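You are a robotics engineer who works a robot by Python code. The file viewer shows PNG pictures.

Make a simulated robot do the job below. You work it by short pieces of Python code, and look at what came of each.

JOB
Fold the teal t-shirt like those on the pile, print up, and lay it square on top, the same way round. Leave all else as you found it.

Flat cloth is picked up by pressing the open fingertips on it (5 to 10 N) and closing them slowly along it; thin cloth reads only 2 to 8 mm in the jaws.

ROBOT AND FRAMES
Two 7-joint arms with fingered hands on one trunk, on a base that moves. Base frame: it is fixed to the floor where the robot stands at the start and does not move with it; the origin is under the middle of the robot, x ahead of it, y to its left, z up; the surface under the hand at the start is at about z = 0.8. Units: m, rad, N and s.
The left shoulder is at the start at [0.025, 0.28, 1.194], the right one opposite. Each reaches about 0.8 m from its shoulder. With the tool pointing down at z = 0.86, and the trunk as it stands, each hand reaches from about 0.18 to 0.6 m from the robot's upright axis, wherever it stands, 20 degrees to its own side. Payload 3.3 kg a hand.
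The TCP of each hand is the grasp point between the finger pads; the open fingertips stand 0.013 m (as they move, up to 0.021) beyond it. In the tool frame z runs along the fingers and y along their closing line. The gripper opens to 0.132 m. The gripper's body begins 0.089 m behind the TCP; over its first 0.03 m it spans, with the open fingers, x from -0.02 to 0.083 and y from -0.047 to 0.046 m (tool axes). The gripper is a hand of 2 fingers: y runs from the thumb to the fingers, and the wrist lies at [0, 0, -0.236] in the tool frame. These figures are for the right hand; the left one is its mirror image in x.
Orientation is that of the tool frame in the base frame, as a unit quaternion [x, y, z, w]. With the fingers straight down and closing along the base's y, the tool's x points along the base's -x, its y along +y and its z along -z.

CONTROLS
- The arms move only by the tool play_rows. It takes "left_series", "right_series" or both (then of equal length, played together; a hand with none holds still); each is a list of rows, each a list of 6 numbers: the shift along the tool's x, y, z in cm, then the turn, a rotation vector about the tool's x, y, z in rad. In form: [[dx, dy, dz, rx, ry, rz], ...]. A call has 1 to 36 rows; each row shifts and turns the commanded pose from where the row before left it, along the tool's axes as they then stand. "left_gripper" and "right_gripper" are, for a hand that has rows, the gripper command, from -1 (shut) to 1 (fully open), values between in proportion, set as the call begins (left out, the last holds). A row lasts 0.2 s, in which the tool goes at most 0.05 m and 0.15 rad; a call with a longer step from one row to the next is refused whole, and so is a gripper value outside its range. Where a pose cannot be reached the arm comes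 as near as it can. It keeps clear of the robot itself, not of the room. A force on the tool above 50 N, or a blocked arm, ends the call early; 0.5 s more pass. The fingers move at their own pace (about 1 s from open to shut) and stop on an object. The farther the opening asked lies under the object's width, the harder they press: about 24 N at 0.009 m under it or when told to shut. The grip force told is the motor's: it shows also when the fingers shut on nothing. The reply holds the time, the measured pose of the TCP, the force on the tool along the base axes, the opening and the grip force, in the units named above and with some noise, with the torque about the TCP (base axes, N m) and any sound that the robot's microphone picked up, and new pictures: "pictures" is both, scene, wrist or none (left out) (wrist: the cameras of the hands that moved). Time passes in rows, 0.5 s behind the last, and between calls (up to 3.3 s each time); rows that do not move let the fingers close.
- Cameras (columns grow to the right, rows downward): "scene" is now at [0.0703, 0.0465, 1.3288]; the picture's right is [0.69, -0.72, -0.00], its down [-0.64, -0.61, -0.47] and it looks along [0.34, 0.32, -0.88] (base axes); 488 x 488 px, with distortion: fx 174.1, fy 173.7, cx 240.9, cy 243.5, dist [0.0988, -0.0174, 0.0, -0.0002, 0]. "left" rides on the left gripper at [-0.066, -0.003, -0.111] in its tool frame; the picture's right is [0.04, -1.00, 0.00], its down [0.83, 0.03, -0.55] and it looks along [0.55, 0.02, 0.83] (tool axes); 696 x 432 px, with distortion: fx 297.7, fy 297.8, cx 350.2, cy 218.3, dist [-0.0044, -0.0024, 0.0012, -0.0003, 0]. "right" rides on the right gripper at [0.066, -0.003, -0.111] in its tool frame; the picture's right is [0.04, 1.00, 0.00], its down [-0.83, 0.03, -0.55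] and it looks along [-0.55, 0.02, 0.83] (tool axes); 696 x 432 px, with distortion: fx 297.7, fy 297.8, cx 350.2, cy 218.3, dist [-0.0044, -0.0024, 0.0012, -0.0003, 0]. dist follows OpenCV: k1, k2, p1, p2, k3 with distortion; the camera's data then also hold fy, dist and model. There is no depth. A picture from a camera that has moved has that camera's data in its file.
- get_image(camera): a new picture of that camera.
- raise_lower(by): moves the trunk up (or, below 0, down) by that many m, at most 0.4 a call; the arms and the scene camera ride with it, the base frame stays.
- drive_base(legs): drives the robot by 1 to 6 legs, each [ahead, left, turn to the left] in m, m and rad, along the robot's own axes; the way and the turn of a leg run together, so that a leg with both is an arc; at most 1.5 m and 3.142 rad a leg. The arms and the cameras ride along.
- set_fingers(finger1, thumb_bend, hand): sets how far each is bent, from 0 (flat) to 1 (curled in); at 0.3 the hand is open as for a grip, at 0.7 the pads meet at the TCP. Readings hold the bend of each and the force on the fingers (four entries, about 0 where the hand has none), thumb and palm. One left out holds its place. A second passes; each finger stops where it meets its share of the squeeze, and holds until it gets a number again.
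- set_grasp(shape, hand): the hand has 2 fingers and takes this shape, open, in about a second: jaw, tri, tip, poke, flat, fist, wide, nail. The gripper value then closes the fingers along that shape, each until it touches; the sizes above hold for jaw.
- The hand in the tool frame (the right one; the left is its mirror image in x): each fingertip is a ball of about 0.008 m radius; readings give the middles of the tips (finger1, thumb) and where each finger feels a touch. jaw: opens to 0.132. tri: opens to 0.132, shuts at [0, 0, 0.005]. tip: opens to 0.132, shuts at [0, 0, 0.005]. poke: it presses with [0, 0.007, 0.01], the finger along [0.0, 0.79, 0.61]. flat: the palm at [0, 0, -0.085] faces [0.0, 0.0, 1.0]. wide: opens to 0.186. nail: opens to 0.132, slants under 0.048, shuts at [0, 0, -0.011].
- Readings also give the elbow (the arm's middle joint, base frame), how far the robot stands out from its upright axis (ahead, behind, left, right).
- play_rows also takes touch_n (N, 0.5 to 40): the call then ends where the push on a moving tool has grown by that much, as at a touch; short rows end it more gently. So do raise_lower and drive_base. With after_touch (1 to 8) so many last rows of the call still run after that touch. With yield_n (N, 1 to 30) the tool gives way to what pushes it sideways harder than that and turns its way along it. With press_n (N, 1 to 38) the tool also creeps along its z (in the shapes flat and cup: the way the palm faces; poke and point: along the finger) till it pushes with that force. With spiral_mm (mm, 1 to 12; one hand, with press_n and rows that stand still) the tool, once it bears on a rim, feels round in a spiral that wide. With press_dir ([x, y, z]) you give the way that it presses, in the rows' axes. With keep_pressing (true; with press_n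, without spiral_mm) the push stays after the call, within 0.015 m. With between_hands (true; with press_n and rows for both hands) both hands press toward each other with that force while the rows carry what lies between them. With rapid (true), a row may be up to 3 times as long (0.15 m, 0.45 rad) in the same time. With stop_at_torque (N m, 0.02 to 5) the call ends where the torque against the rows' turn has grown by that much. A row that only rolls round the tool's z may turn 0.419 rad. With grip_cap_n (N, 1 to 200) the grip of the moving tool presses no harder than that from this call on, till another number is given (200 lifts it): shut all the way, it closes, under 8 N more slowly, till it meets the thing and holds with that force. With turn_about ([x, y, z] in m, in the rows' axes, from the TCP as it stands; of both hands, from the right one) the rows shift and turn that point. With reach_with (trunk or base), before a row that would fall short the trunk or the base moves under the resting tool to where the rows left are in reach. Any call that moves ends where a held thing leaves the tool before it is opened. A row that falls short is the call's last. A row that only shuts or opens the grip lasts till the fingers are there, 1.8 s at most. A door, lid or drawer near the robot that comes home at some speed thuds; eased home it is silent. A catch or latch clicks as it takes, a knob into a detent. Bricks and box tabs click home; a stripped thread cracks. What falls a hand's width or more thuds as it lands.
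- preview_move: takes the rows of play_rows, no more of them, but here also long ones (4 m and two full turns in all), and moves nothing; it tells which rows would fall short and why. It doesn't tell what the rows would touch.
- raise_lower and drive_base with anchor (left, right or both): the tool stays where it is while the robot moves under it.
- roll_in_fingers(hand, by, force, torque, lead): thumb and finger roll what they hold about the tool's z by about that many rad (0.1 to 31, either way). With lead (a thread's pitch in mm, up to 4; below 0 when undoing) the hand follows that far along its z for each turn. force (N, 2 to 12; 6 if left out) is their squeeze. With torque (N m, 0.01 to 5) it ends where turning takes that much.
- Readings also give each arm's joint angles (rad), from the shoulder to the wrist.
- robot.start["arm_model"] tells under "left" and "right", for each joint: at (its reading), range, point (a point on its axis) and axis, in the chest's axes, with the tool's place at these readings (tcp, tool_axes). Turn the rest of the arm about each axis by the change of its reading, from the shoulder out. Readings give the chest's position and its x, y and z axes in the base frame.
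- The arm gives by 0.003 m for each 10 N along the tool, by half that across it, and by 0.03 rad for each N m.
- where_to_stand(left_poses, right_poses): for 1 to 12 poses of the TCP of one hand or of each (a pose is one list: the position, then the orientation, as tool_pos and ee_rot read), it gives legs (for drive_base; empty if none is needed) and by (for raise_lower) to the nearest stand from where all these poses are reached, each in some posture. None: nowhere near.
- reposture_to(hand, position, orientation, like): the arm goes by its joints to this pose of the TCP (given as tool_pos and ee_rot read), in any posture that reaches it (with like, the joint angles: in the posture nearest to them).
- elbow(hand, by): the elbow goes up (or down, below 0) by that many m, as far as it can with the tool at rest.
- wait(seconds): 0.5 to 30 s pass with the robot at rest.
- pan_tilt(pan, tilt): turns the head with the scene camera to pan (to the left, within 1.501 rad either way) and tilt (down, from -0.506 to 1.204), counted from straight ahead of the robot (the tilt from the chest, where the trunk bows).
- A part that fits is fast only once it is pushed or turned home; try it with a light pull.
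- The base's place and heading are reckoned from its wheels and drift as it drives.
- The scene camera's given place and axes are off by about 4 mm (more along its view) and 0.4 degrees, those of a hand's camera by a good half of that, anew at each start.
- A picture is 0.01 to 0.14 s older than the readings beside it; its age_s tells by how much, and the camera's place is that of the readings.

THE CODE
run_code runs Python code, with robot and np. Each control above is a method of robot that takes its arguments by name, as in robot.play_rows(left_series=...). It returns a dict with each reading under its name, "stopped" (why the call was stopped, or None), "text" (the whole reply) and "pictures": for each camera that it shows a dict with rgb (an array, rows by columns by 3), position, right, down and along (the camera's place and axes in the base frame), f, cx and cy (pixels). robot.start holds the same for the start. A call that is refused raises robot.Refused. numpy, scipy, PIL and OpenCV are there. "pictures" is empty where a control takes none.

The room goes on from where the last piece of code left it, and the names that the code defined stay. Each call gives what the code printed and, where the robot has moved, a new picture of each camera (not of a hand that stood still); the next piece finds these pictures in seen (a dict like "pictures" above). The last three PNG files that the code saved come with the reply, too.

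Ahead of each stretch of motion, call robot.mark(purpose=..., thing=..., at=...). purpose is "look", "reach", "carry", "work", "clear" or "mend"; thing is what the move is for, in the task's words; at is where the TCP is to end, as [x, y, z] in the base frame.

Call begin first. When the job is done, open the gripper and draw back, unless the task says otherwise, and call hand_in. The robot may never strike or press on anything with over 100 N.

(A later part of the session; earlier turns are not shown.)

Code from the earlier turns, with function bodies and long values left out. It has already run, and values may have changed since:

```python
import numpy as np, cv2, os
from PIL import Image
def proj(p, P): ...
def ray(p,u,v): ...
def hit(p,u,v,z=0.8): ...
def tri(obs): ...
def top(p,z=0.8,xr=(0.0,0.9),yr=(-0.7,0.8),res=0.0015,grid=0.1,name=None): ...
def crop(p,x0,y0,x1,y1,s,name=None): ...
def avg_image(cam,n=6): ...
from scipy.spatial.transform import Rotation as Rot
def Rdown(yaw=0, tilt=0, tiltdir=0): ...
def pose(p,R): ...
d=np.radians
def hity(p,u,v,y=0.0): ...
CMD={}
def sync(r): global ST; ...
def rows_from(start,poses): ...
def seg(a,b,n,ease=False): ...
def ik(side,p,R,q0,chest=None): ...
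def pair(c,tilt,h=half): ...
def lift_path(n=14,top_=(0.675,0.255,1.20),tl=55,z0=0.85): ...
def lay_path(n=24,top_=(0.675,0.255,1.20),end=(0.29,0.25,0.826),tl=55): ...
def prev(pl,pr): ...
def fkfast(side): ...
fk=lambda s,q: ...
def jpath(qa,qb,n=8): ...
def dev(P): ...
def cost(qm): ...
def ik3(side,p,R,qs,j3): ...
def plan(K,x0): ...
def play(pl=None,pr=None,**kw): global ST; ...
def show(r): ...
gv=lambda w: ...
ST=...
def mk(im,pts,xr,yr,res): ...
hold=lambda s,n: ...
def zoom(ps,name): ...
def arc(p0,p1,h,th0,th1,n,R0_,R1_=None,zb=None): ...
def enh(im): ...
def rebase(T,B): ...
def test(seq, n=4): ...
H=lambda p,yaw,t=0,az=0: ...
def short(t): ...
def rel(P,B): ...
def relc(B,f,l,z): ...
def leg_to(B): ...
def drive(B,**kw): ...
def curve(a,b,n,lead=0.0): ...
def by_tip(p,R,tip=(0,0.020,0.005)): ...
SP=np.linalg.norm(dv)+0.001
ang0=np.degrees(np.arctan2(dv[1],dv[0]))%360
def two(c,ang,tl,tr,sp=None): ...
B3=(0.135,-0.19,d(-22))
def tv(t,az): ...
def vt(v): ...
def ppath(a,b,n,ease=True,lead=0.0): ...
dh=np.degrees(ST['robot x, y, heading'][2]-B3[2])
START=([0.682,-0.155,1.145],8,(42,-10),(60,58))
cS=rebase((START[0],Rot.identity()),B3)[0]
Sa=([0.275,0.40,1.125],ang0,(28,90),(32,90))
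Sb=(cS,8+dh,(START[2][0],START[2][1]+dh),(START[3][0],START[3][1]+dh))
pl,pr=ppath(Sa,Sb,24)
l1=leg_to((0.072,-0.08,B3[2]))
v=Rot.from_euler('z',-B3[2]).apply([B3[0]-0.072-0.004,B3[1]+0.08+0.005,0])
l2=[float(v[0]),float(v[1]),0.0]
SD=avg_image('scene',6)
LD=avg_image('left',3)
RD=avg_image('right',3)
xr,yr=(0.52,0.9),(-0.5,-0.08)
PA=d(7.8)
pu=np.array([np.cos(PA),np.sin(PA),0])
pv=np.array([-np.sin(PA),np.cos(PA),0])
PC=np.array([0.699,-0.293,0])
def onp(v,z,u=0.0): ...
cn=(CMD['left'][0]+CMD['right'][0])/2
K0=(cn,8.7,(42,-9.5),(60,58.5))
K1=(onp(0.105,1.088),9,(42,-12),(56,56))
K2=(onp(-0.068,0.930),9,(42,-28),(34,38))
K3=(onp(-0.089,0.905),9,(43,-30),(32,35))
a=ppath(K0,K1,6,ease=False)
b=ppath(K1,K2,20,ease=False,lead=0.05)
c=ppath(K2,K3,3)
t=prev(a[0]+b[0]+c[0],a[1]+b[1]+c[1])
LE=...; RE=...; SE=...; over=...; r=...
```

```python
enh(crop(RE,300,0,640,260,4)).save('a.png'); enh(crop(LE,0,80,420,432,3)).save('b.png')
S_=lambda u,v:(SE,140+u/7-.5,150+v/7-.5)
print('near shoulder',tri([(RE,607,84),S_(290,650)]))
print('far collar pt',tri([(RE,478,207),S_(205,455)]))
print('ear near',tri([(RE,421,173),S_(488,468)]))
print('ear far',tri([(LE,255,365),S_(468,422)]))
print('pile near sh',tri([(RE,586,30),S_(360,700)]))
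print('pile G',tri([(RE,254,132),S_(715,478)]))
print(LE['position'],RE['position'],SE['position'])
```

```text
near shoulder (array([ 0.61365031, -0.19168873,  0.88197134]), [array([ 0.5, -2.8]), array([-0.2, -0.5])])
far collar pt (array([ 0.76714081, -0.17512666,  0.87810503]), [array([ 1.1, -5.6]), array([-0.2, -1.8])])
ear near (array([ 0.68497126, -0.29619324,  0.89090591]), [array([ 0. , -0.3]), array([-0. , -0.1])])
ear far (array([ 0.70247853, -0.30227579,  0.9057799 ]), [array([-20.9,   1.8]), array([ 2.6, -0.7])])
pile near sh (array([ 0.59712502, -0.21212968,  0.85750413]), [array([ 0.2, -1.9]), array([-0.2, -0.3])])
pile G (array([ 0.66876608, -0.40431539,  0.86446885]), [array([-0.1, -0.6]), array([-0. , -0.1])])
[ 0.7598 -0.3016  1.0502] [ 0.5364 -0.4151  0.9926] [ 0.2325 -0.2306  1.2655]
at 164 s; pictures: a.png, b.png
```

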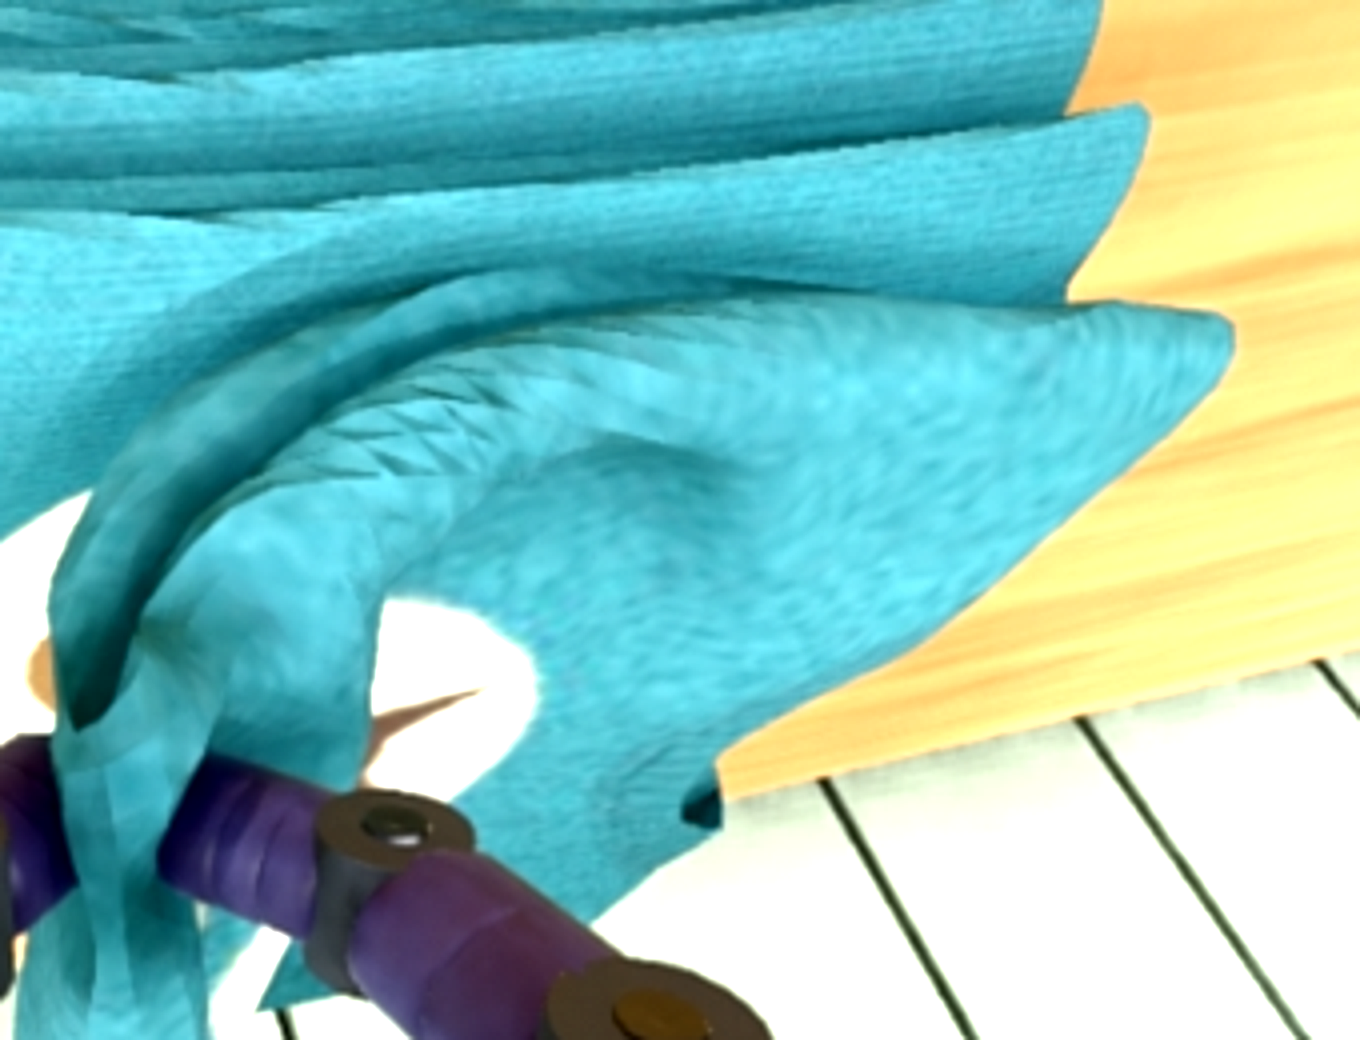

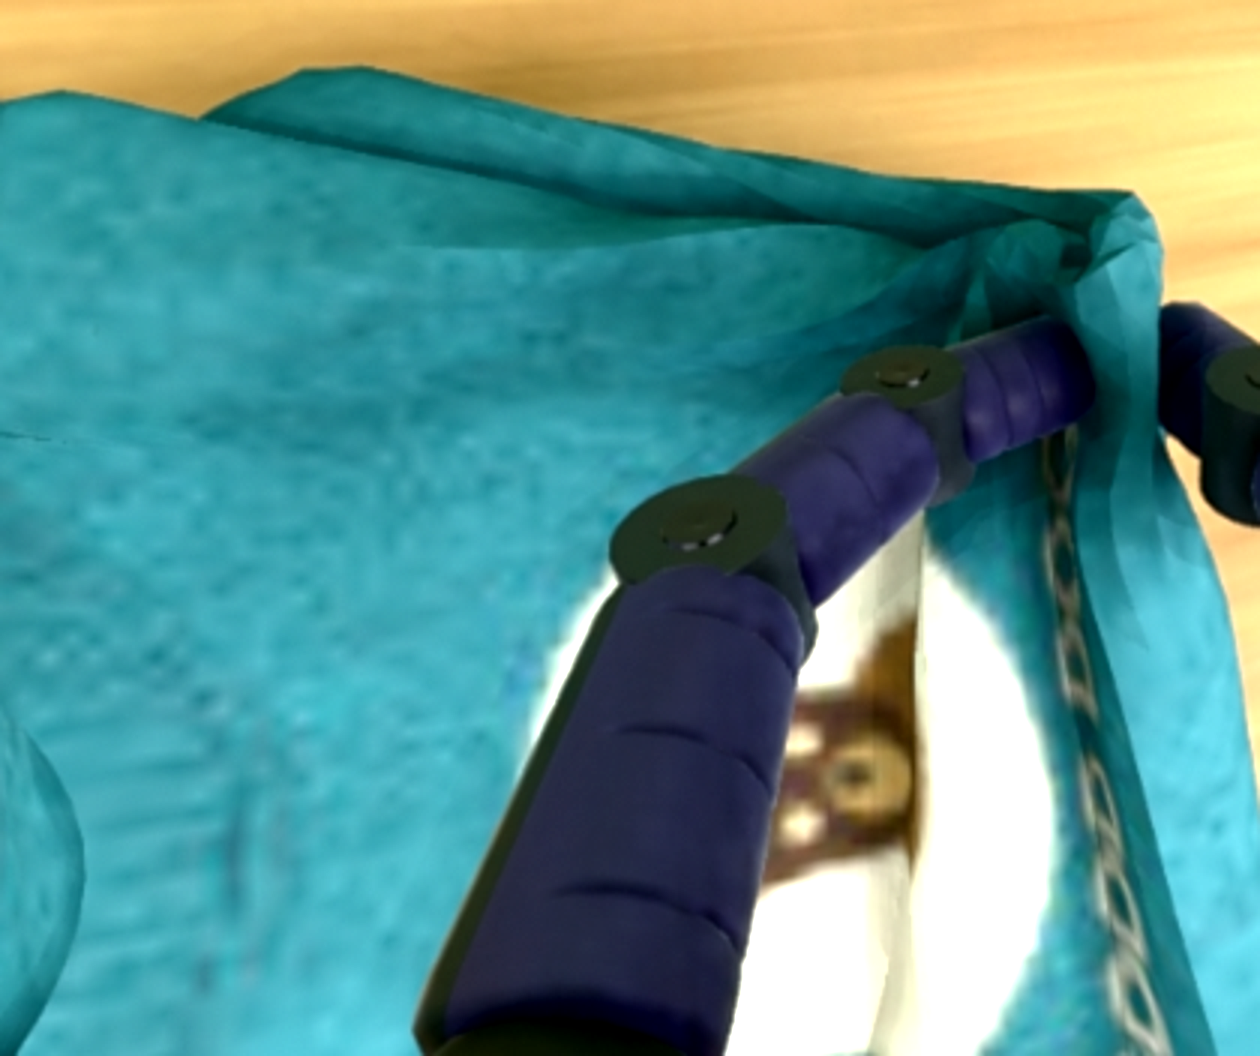

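```python
enh(crop(SD,90,90,200,250,7)).save('a.png')
print('hem far corner',tri([(RD,113,171),(SD,171.5,186)]))
def on_plane(p,u,v,P0,n):
    dd=ray(p,u,v); return p['position']+dd*((np.array(P0)-p['position'])@n)/(dd@n)
Bn=tuple(ST['robot x, y, heading'])
def twist(t,az,ang): 
    return round(float(np.degrees(np.arctan(np.tan(d(t))*np.cos(d(az-ang))))))
for tL in((42,-12),(34,-15),(30,-25),(26,-20)):
  for tR in((56,56),(48,62),(42,66),(50,72),(36,62)):
    l,r_=two(onp(0.10,1.09,-0.02),16,tL,tR)
    print(tL,tR,twist(*tL,16),twist(*tR,16),short(' | '.join(x for x in prev(seg(CMD['left'],l,6),seg(CMD['right'],r_,6)).split('\n') if 'fingertips' not in x)))
```

```text
hem far corner (array([ 0.81266446, -0.20882137,  0.94536044]), [array([-0.9,  0.1]), array([-0.2, -0. ])])
(42, -12) (56, 56) 38 49 ok
(42, -12) (48, 62) 38 38 ok
(42, -12) (42, 66) 38 30 ok
(42, -12) (50, 72) 38 34 ok
(42, -12) (36, 62) 38 27 ok
(34, -15) (56, 56) 30 49 ok
(34, -15) (48, 62) 30 38 ok
(34, -15) (42, 66) 30 30 ok
(34, -15) (50, 72) 30 34 ok
(34, -15) (36, 62) 30 27 ok
(30, -25) (56, 56) 24 49 ok
(30, -25) (48, 62) 24 38 ok
(30, -25) (42, 66) 24 30 ok
(30, -25) (50, 72) 24 34 ok
(30, -25) (36, 62) 24 27 ok
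(26, -20) (56, 56) 22 49 ok
(26, -20) (48, 62) 22 38 ok
(26, -20) (42, 66) 22 30 ok
(26, -20) (50, 72) 22 34 ok
(26, -20) (36, 62) 22 27 ok
at 164 s; pictures: scene, a.png
```

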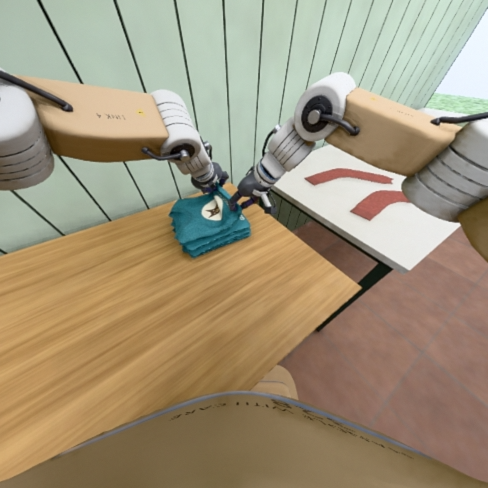

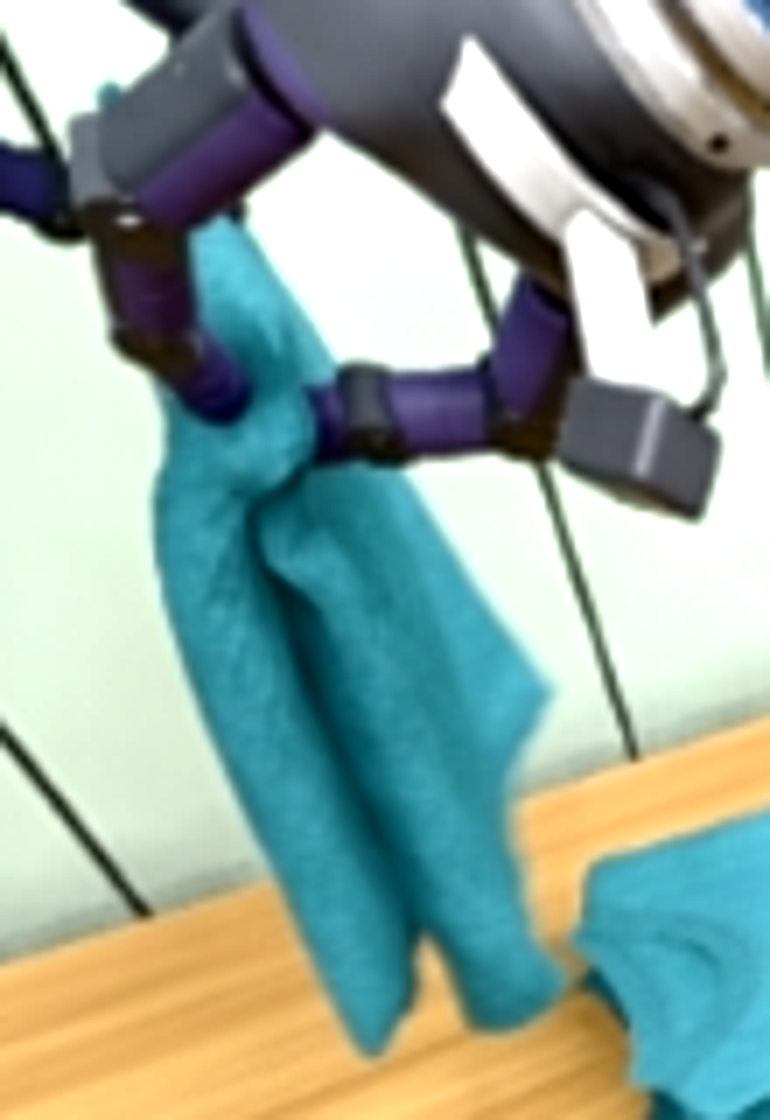

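```python
def Rfb(ang,al,be):
    # ang: direction of the fold line; al: fingers swung about the fold line toward its left (+v); be: fingers leaned along the fold line (+u)
    e=np.array([np.cos(d(ang)),np.sin(d(ang)),0]); n=np.array([-e[1],e[0],0])
    return Rot.from_rotvec(e*d(al))*Rot.from_rotvec(-n*d(be))*Rdown(d(ang-1))
def twoF(c,ang,L,R_,dz=0):
    u=np.array([np.cos(d(ang)),np.sin(d(ang)),0])*SP/2+[0,0,dz/2]
    return (np.array(c)+u,Rfb(ang,*L)),(np.array(c)-u,Rfb(ang,*R_))
print(Rfb(0,30,0).as_matrix()[:,2],Rfb(0,0,30).as_matrix()[:,2])
def chk(l,r_): return short(' | '.join(x for x in prev(seg(CMD['left'],l,6),seg(CMD['right'],r_,6)).split('\n') if 'fingertips' not in x))
for nm,c,ang,Ls,Rs in (('top',onp(0.15,1.11,-0.012),12,((0,22),(0,16),(-10,14),(10,22),(-15,10)),((55,30),(55,24),(60,20),(50,26),(65,16))),
                       ('mid',onp(0.03,1.015,-0.008),11,((-10,26),(-15,22),(0,30),(-20,18),(-25,15)),((35,26),(35,20),(40,16),(30,22),(45,14))),
                       ('end',onp(-0.089,0.905),9,((-25,34),(-30,28),(-20,38),(-35,24),(-15,42)),((15,26),(15,20),(20,16),(10,22),(25,20)))):
    for L,R_ in zip(Ls,Rs): print(nm,L,R_,chk(*twoF(c,ang,L,R_)))
```

```text
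[ 0.         0.5       -0.8660254] [ 0.5        0.        -0.8660254]
top (0, 22) (55, 30) ok
top (0, 16) (55, 24) l[6-6] he shoulder) 0.023/0.052
top (-10, 14) (60, 20) ok
top (10, 22) (50, 26) l[5-6] he shoulder) 0.008/0.017
top (-15, 10) (65, 16) ok
mid (-10, 26) (35, 26) ok
mid (-15, 22) (35, 20) ok
mid (0, 30) (40, 16) ok
mid (-20, 18) (30, 22) ok
mid (-25, 15) (45, 14) ok
end (-25, 34) (15, 26) ok
end (-30, 28) (15, 20) ok
end (-20, 38) (20, 16) ok
end (-35, 24) (10, 22) ok
end (-15, 42) (25, 20) ok
at 164 s; pictures: scene
```

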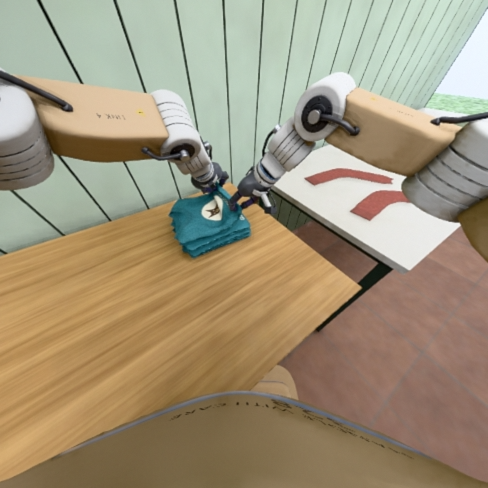

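```python
def fpath(a,b,n,lead=0.0,ease=0.0):
    pl=[];pr=[]
    for i in range(1,n+1):
        t=i/n; e=(1-ease)*t+ease*(3*t*t-2*t**3); eh=e+lead*np.sin(np.pi*e); ez=e-lead*np.sin(np.pi*e)
        c=np.array(a[0])+(np.array(b[0])-np.array(a[0]))*np.array([eh,eh,ez])
        l,r_=twoF(c,a[1]+(b[1]-a[1])*e,np.array(a[2])*(1-e)+np.array(b[2])*e,np.array(a[3])*(1-e)+np.array(b[3])*e); pl.append(l); pr.append(r_)
    return pl,pr
M0=(onp(-0.045,0.955),9,(-26,28),(24,20)); M1=(onp(0.095,1.095,-0.008),12,(-8,18),(52,18)); M2=(onp(0.175,1.115,-0.010),13,(-2,17),(66,19))
l0,r0=twoF(*M0); a=(seg(CMD['left'],l0,3),seg(CMD['right'],r0,3)); b=fpath(M0,M1,12); c=fpath(M1,M2,6)
t=prev(a[0]+b[0]+c[0],a[1]+b[1]+c[1]); print(t)
if 'every row' in t:
    robot.mark(purpose="mend",thing="folded teal t-shirt, lay askew on the pile; lift to lay it again",at=[float(v) for v in c[0][-1][0]])
    r=play(a[0]+b[0]+c[0],a[1]+b[1]+c[1],pictures='both')
    SF=avg_image('scene',6); LF=avg_image('left',3); RF=avg_image('right',3)
    enh(crop(SF,80,100,260,270,6)).save('a.png')
```

```text
left hand would fall short: row 15 (row 15: joint 3 at its end (1 is at the shoulder); short by 0.006 m and 0.017 rad; another posture of the arm reaches the last pose; with reach_with the robot looks for a place from which the rows are in reach)
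left fingertips at the last pose, as now bent (base frame): [[0.732, -0.107, 1.113], [0.736, -0.124, 1.112]]
right fingertips at the last pose, as now bent (base frame): [[0.6, -0.135, 1.113], [0.602, -0.14, 1.096]]
at 164 s; pictures: scene
```

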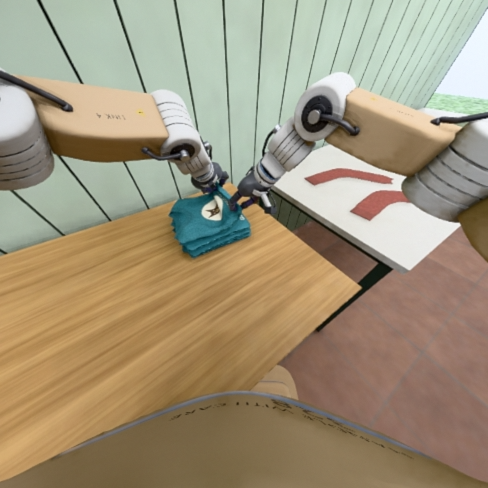

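```python
M1=(onp(0.095,1.095,-0.008),12,(-10,21),(52,18)); M2=(onp(0.175,1.115,-0.010),13,(-3,19),(66,19))
b=fpath(M0,M1,12); c=fpath(M1,M2,6)
t=prev(a[0]+b[0]+c[0],a[1]+b[1]+c[1]); print(t)
if 'every row' in t:
    robot.mark(purpose="mend",thing="folded teal t-shirt, lay askew on the pile; lift to lay it again",at=[float(v) for v in c[0][-1][0]])
    r=play(a[0]+b[0]+c[0],a[1]+b[1]+c[1],pictures='both')
    SF=avg_image('scene',6); LF=avg_image('left',3); RF=avg_image('right',3)
    enh(crop(SF,80,100,260,270,6)).save('a.png')
```

```text
every row is in reach
left fingertips at the last pose, as now bent (base frame): [[0.732, -0.107, 1.113], [0.736, -0.125, 1.112]]
right fingertips at the last pose, as now bent (base frame): [[0.6, -0.135, 1.113], [0.602, -0.14, 1.096]]
t 169.6 stopped: None
  left [0.7298, -0.1078, 1.1163] err [-0.0007 -0.0019  0.0013] 0.003 F [-0.6, 0.6, -0.6] w 0.0081 g 23.9 [[0.0, -0.0004, 0.003], [-0.0002, -0.0186, 0.0036]] [2.52, 0.068, -2.515, 0.923, -1.381, 0.873, -1.958]
  right [0.5983, -0.1347, 1.1141] err [-0.0019  0.0013 -0.0009] 0.004 F [0.1, 0.4, -0.7] w 0.0077 g 23.9 [[-0.0002, -0.0007, 0.0029], [-0.0001, -0.019, 0.0041]] [1.89, -0.25, -1.421, 0.695, -0.731, 0.827, 1.145]
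["left joints allow a turn about the tool's z of: [1.047, -5.061]", "right joints allow a turn about the tool's z of: [0.524, -4.014]"]
at 170 s; pictures: scene, right, left, a.png
```

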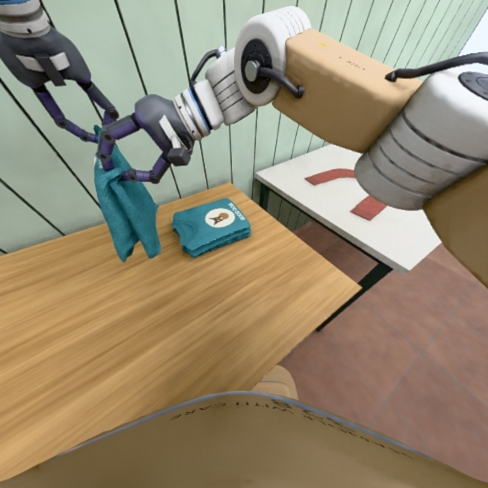

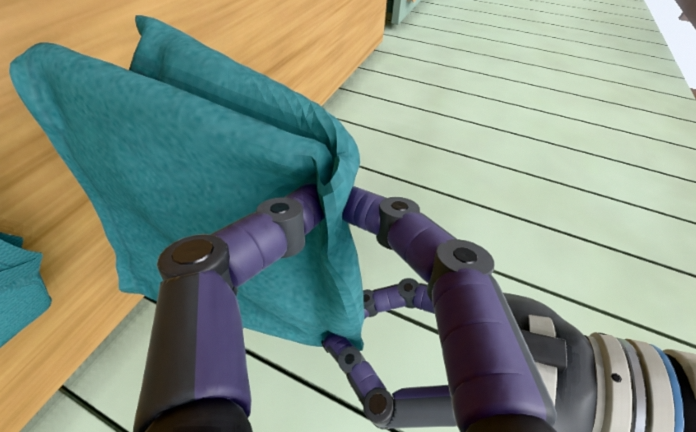

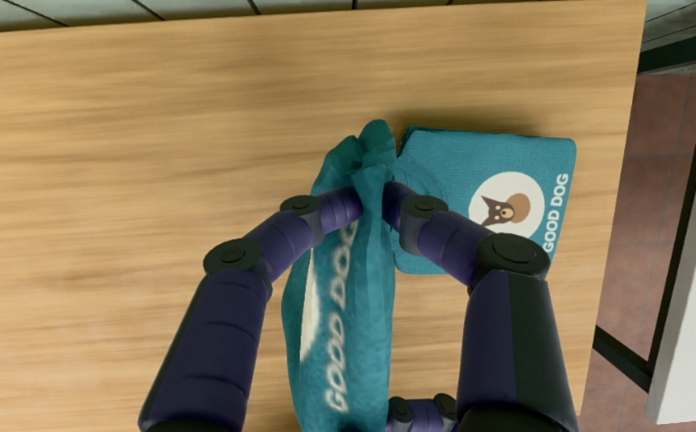

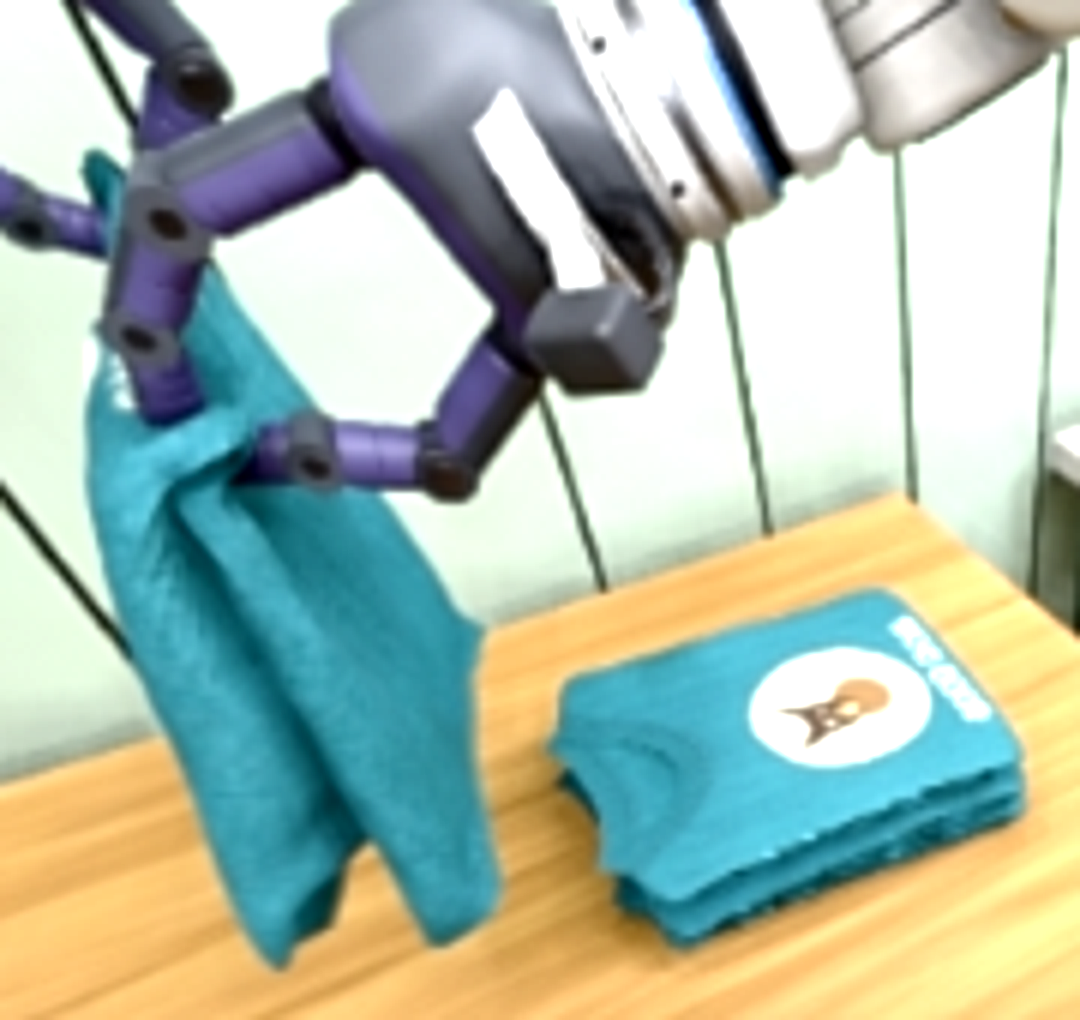

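```python
S_=lambda u,v:(SF,80+u/6-.5,100+v/6-.5)
def uvz(X): return np.round([(X-PC)@pu,(X-PC)@pv,X[2]],3)
for nm,o in dict(hemfar=[(RF,120,290),S_(485,632)],hemnearA=[(RF,42,43),S_(438,945)],hemnearB=[(RF,11,68),S_(498,900)],shnear=[(RF,137,15),S_(280,968)],
                 pile_ear=[(LF,483,219),S_(806,745)],pile_farF=[(LF,574,141),S_(890,592)],pile_farsh=[(LF,408,127),S_(568,685)]).items():
    X,e=tri(o); print(nm,uvz(X),e)
print(uvz(np.array(ST['left_tool_pos'])),uvz(np.array(ST['right_tool_pos'])))
Image.fromarray(np.hstack([over(SF,0.861),over(LF,0.861)])).save('a.png')
```

```text
hemfar [0.079 0.125 0.921] [array([-4.2,  0.8]), array([-1. , -0.4])]
hemnearA [-0.097  0.193  0.893] [array([-5.1, -0.7]), array([-1. , -0.1])]
hemnearB [-0.094  0.166  0.904] [array([-9.5, -0.6]), array([-1.6, -0.2])]
shnear [-0.107  0.241  0.923] [array([-4.9, -1.5]), array([-1.4, -0.4])]
pile_ear [-0.015 -0.013  0.855] [array([-1., -0.]), array([ 0.3, -0.2])]
pile_farF [ 0.093 -0.119  0.857] [array([ 0.6, -0. ]), array([-0.1,  0.1])]
pile_farsh [0.102 0.096 0.853] [array([ 3.1, -0.2]), array([-1. ,  0.6])]
[0.056 0.179 1.116] [-0.078  0.171  1.114]
at 170 s; pictures: a.png
```

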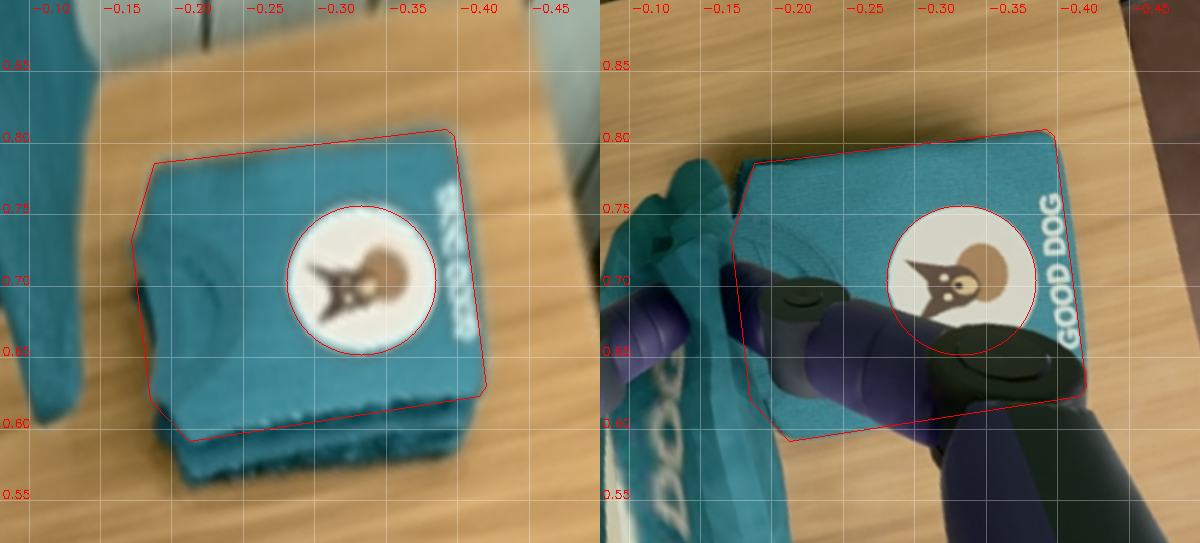

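```python
N1=(onp(0.172,1.048,-0.002),12,(-3,19),(62,19)); N2=(onp(0.100,1.038,0.0),11,(-8,21),(50,18))
N3=(onp(0.0,0.947,0.0),9.5,(-20,25),(33,16)); N4=(onp(-0.045,0.915,0.0),9,(-26,27),(26,16)); N5=(onp(-0.070,0.908,0.0),8.5,(-29,28),(23,16))
pl=[];pr=[]
for A_,B_2,n in((M2,N1,5),(N1,N2,7),(N2,N3,12),(N3,N4,6),(N4,N5,4)):
    x=fpath(A_,B_2,n); pl+=x[0]; pr+=x[1]
t=prev(pl,pr); print(t)
if 'every row' in t:
    robot.mark(purpose="carry",thing="folded teal t-shirt, lay it square on the pile",at=[float(v) for v in pl[-1][0]])
    r=play(pl,pr,pictures='both')
    SG=avg_image('scene',6); LG=avg_image('left',3); RG=avg_image('right',3)
    Image.fromarray(np.hstack([over(SG,0.888),over(LG,0.888)])).save('a.png'); enh(crop(SG,140,150,290,280,7)).save('b.png')
```

```text
every row is in reach
left fingertips at the last pose, as now bent (base frame): [[0.777, -0.353, 0.906], [0.779, -0.37, 0.914]]
right fingertips at the last pose, as now bent (base frame): [[0.643, -0.372, 0.906], [0.645, -0.389, 0.897]]
t 178.9 stopped: None
  left [0.7756, -0.3519, 0.9072] err [ 0.001   0.0006 -0.0008] 0.002 F [0.1, 0.5, -1.2] w 0.0083 g 24.2 [[-0.0001, -0.0011, 0.0023], [-0.0002, -0.0186, 0.0036]] [1.923, -0.007, -2.131, 0.981, -0.785, 0.024, -1.375]
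  right [0.642, -0.3722, 0.9081] err [-0.0004  0.      0.0001] 0.005 F [0.1, 0.7, -0.3] w 0.008 g 24.1 [[-0.0006, -0.0016, 0.0028], [-0.0001, -0.019, 0.0041]] [1.895, -0.187, -2.161, 0.625, -0.798, 0.892, 0.775]
["left joints allow a turn about the tool's z of: [1.92, -6.283]", "right joints allow a turn about the tool's z of: [1.222, -4.363]"]
at 179 s; pictures: scene, right, left, a.png, b.png
```

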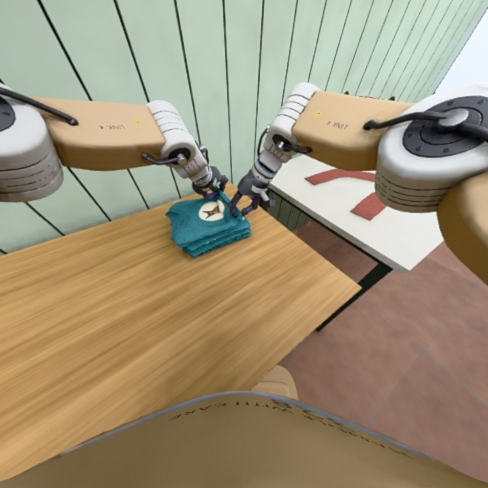

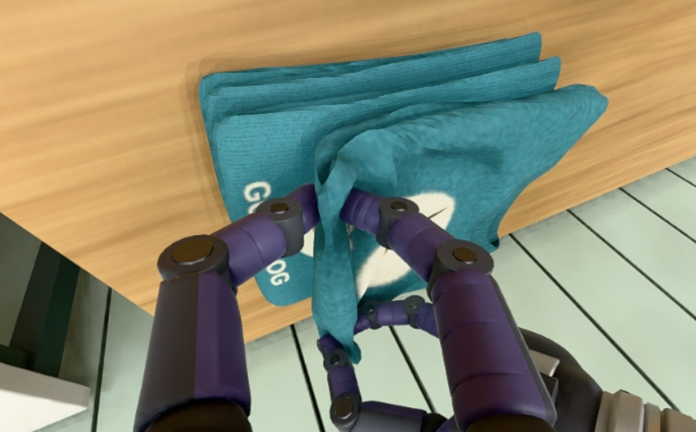

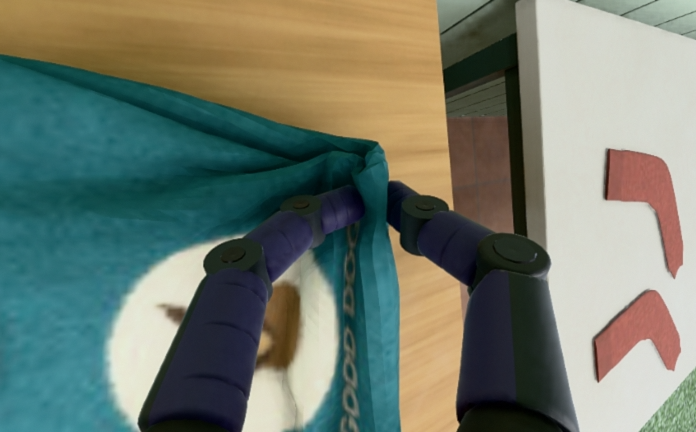

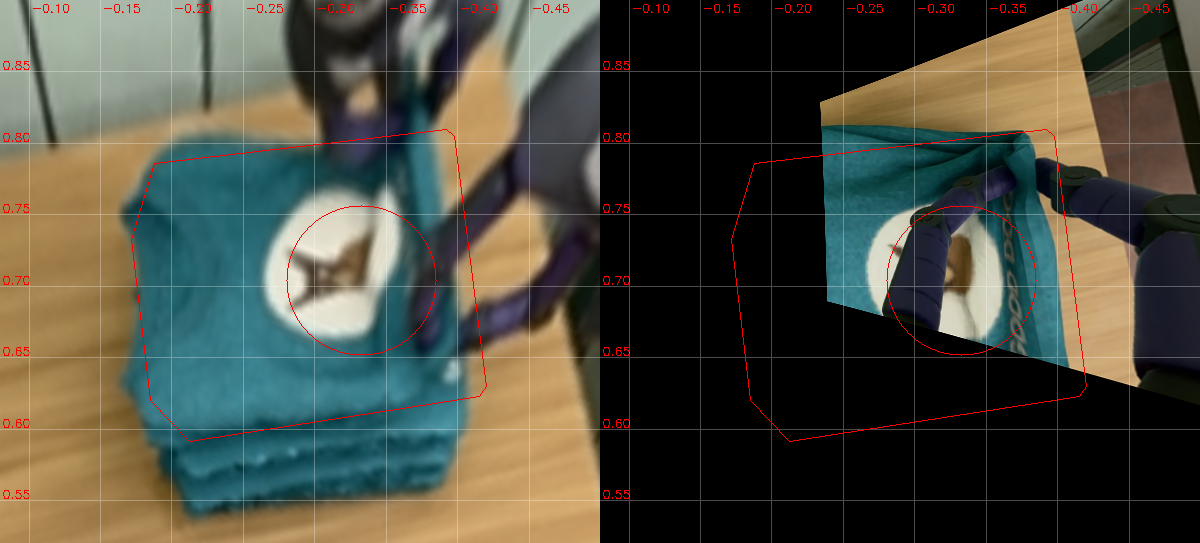

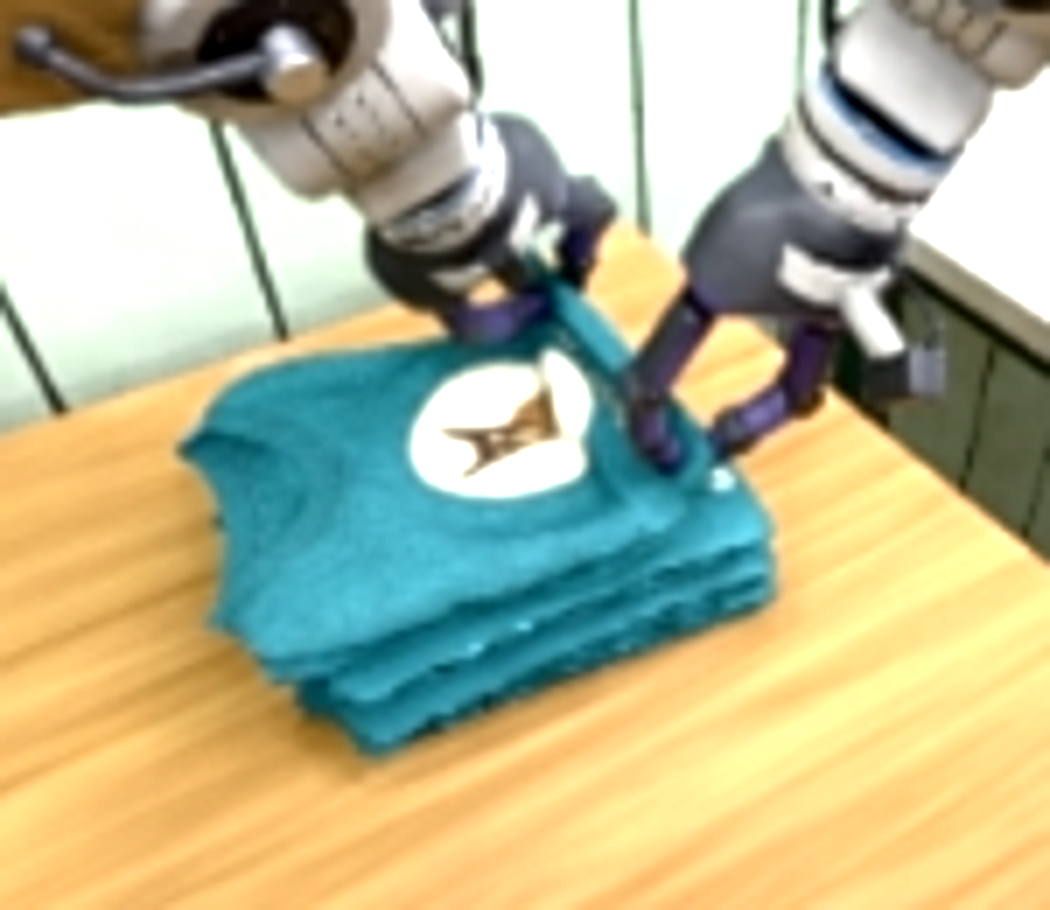

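```python
S_=lambda u,v:(SG,140+u/7-.5,150+v/7-.5)
for nm,o in dict(nearcollar=[(RG,607,103),S_(212,625)],nearsh=[(RG,590,87),S_(280,682)],farcollar=[(RG,497,249),S_(178,450)],earnear=[(RG,446,207),S_(468,472)],earfar=[(LG,158,305),S_(445,432)],
                 pile_nearsh=[(RG,558,57),S_(358,702)]).items():
    X,e=tri(o); print(nm,uvz(X),e)
print('pile ref: collar',uvz(np.array([0.62,-0.185,0])),uvz(np.array([0.733,-0.172,0])),'ears',uvz(np.array([0.674,-0.303,0])),uvz(np.array([0.717,-0.294,0])))
for uv in((5,55),(150,90),(290,125),(378,143)): print('far edge',uvz(hit(LG,*uv,0.88)))
for uv in((560,90),(480,102),(400,110),(330,135)): print('near edge',uvz(hit(RG,*uv,0.875)))
enh(crop(RG,290,20,630,280,4)).save('a.png')
```

```text
nearcollar [-0.059  0.135  0.886] [array([ 2.7, 10.7]), array([1.3, 2.4])]
nearsh [-0.074  0.121  0.87 ] [array([-0.4, -2.5]), array([-0.3, -0.5])]
farcollar [0.093 0.118 0.879] [array([-0.5, -6. ]), array([-0.2, -1.9])]
earnear [-0.016  0.009  0.891] [array([0.4, 2. ]), array([0.1, 0.4])]
earfar [0.029 0.006 0.884] [array([4.6, 0.2]), array([-0.5,  0.1])]
pile_nearsh [-0.09   0.095  0.856] [array([-0. , -0.5]), array([-0. , -0.1])]
pile ref: collar [-0.064  0.118  0.   ] [0.05  0.115 0.   ] ears [-0.026 -0.007  0.   ] [ 0.018 -0.003  0.   ]
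far edge [0.123 0.044 0.88 ]
far edge [0.115 0.004 0.88 ]
far edge [ 0.105 -0.052  0.88 ]
far edge [ 0.098 -0.103  0.88 ]
near edge [-0.078  0.084  0.875]
near edge [-0.081  0.021  0.875]
near edge [-0.086 -0.03   0.875]
near edge [-0.08  -0.067  0.875]
at 179 s; pictures: a.png
```

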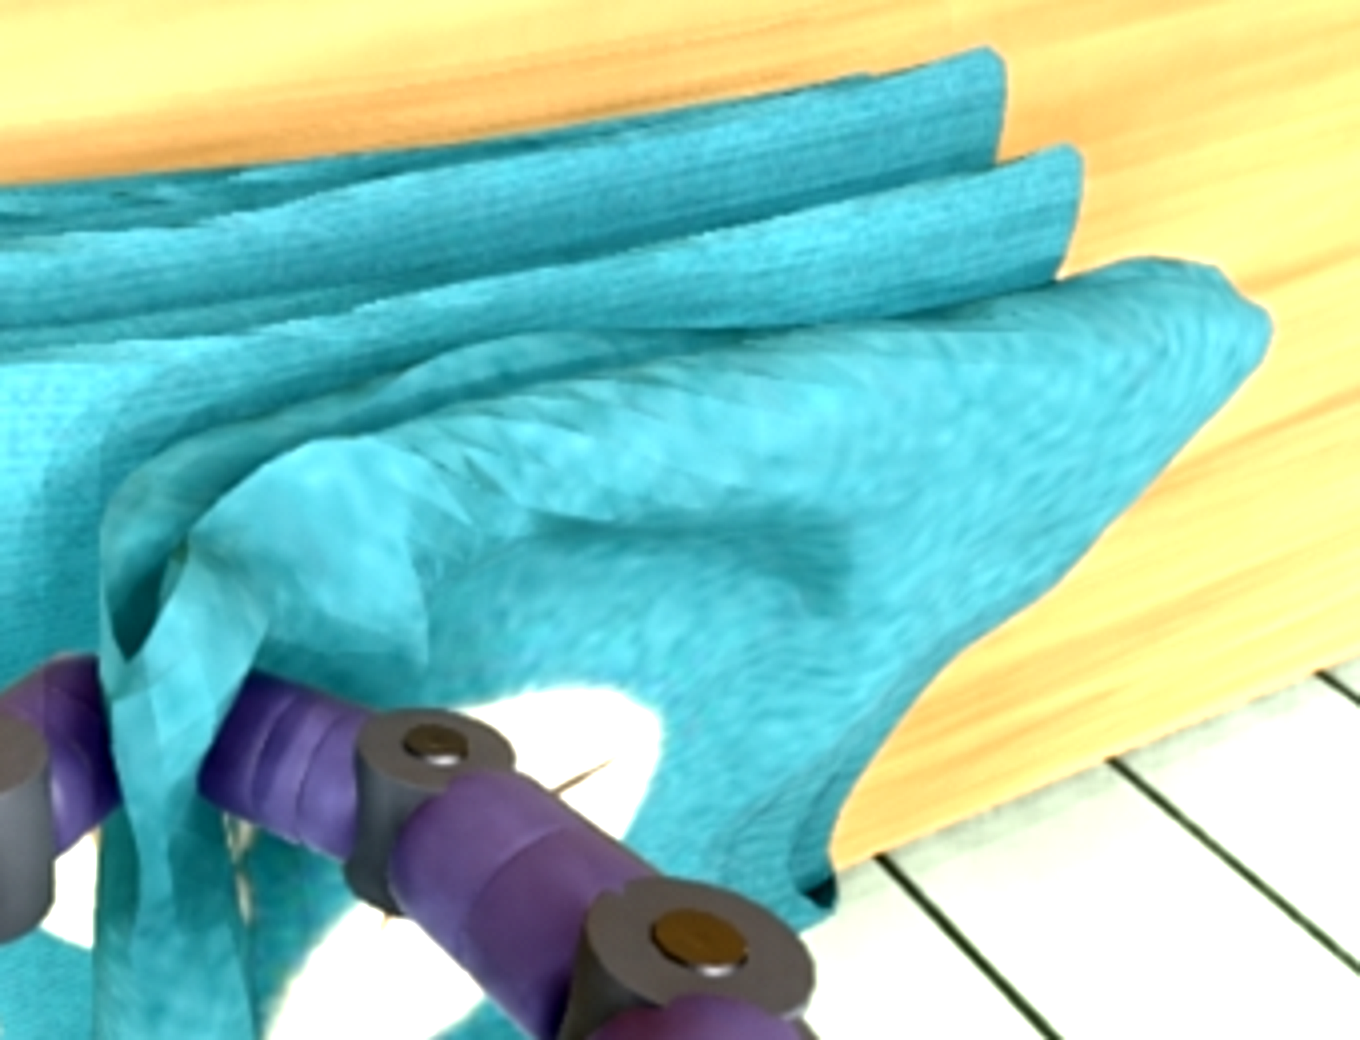

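```python
tl=(CMD['left'][0]-0.008*pu-0.013*pv+[0,0,-0.002],Rfb(11,-30,28)); tr=(CMD['right'][0]-0.008*pu-0.025*pv+[0,0,-0.004],Rfb(11,22,16))
pl,pr=seg(CMD['left'],tl,7,True),seg(CMD['right'],tr,7,True)
t=prev(pl,pr); print(t); assert 'every row' in t
r=play(pl,pr,pictures='both')
SG=avg_image('scene',6); LG=avg_image('left',3); RG=avg_image('right',3)
Image.fromarray(np.hstack([over(SG,0.885),over(LG,0.885)])).save('a.png'); enh(crop(SG,140,150,290,280,7)).save('b.png')
```

```text
every row is in reach
left fingertips at the last pose, as now bent (base frame): [[0.77, -0.368, 0.905], [0.774, -0.384, 0.912]]
right fingertips at the last pose, as now bent (base frame): [[0.638, -0.398, 0.901], [0.641, -0.414, 0.893]]
t 181.1 stopped: None
  left [0.7696, -0.3675, 0.907] err [ 0.0011 -0.0011  0.001 ] 0.002 F [-1.0, -0.2, 0.4] w 0.0083 g 24.0 [[-0.0001, -0.0011, 0.0023], [-0.0002, -0.0186, 0.0036]] [1.904, -0.066, -2.117, 0.932, -0.813, 0.0, -1.319]
  right [0.6367, -0.399, 0.9041] err [-0.0011 -0.0009  0.0001] 0.005 F [1.4, 0.3, -0.2] w 0.008 g 23.5 [[-0.0006, -0.0016, 0.0028], [-0.0001, -0.019, 0.0041]] [1.899, -0.136, -2.19, 0.653, -0.789, 0.911, 0.709]
["left joints allow a turn about the tool's z of: [1.92, -6.283]", "right joints allow a turn about the tool's z of: [2.443, -4.189]"]
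at 181 s; pictures: scene, right, left, a.png, b.png
```

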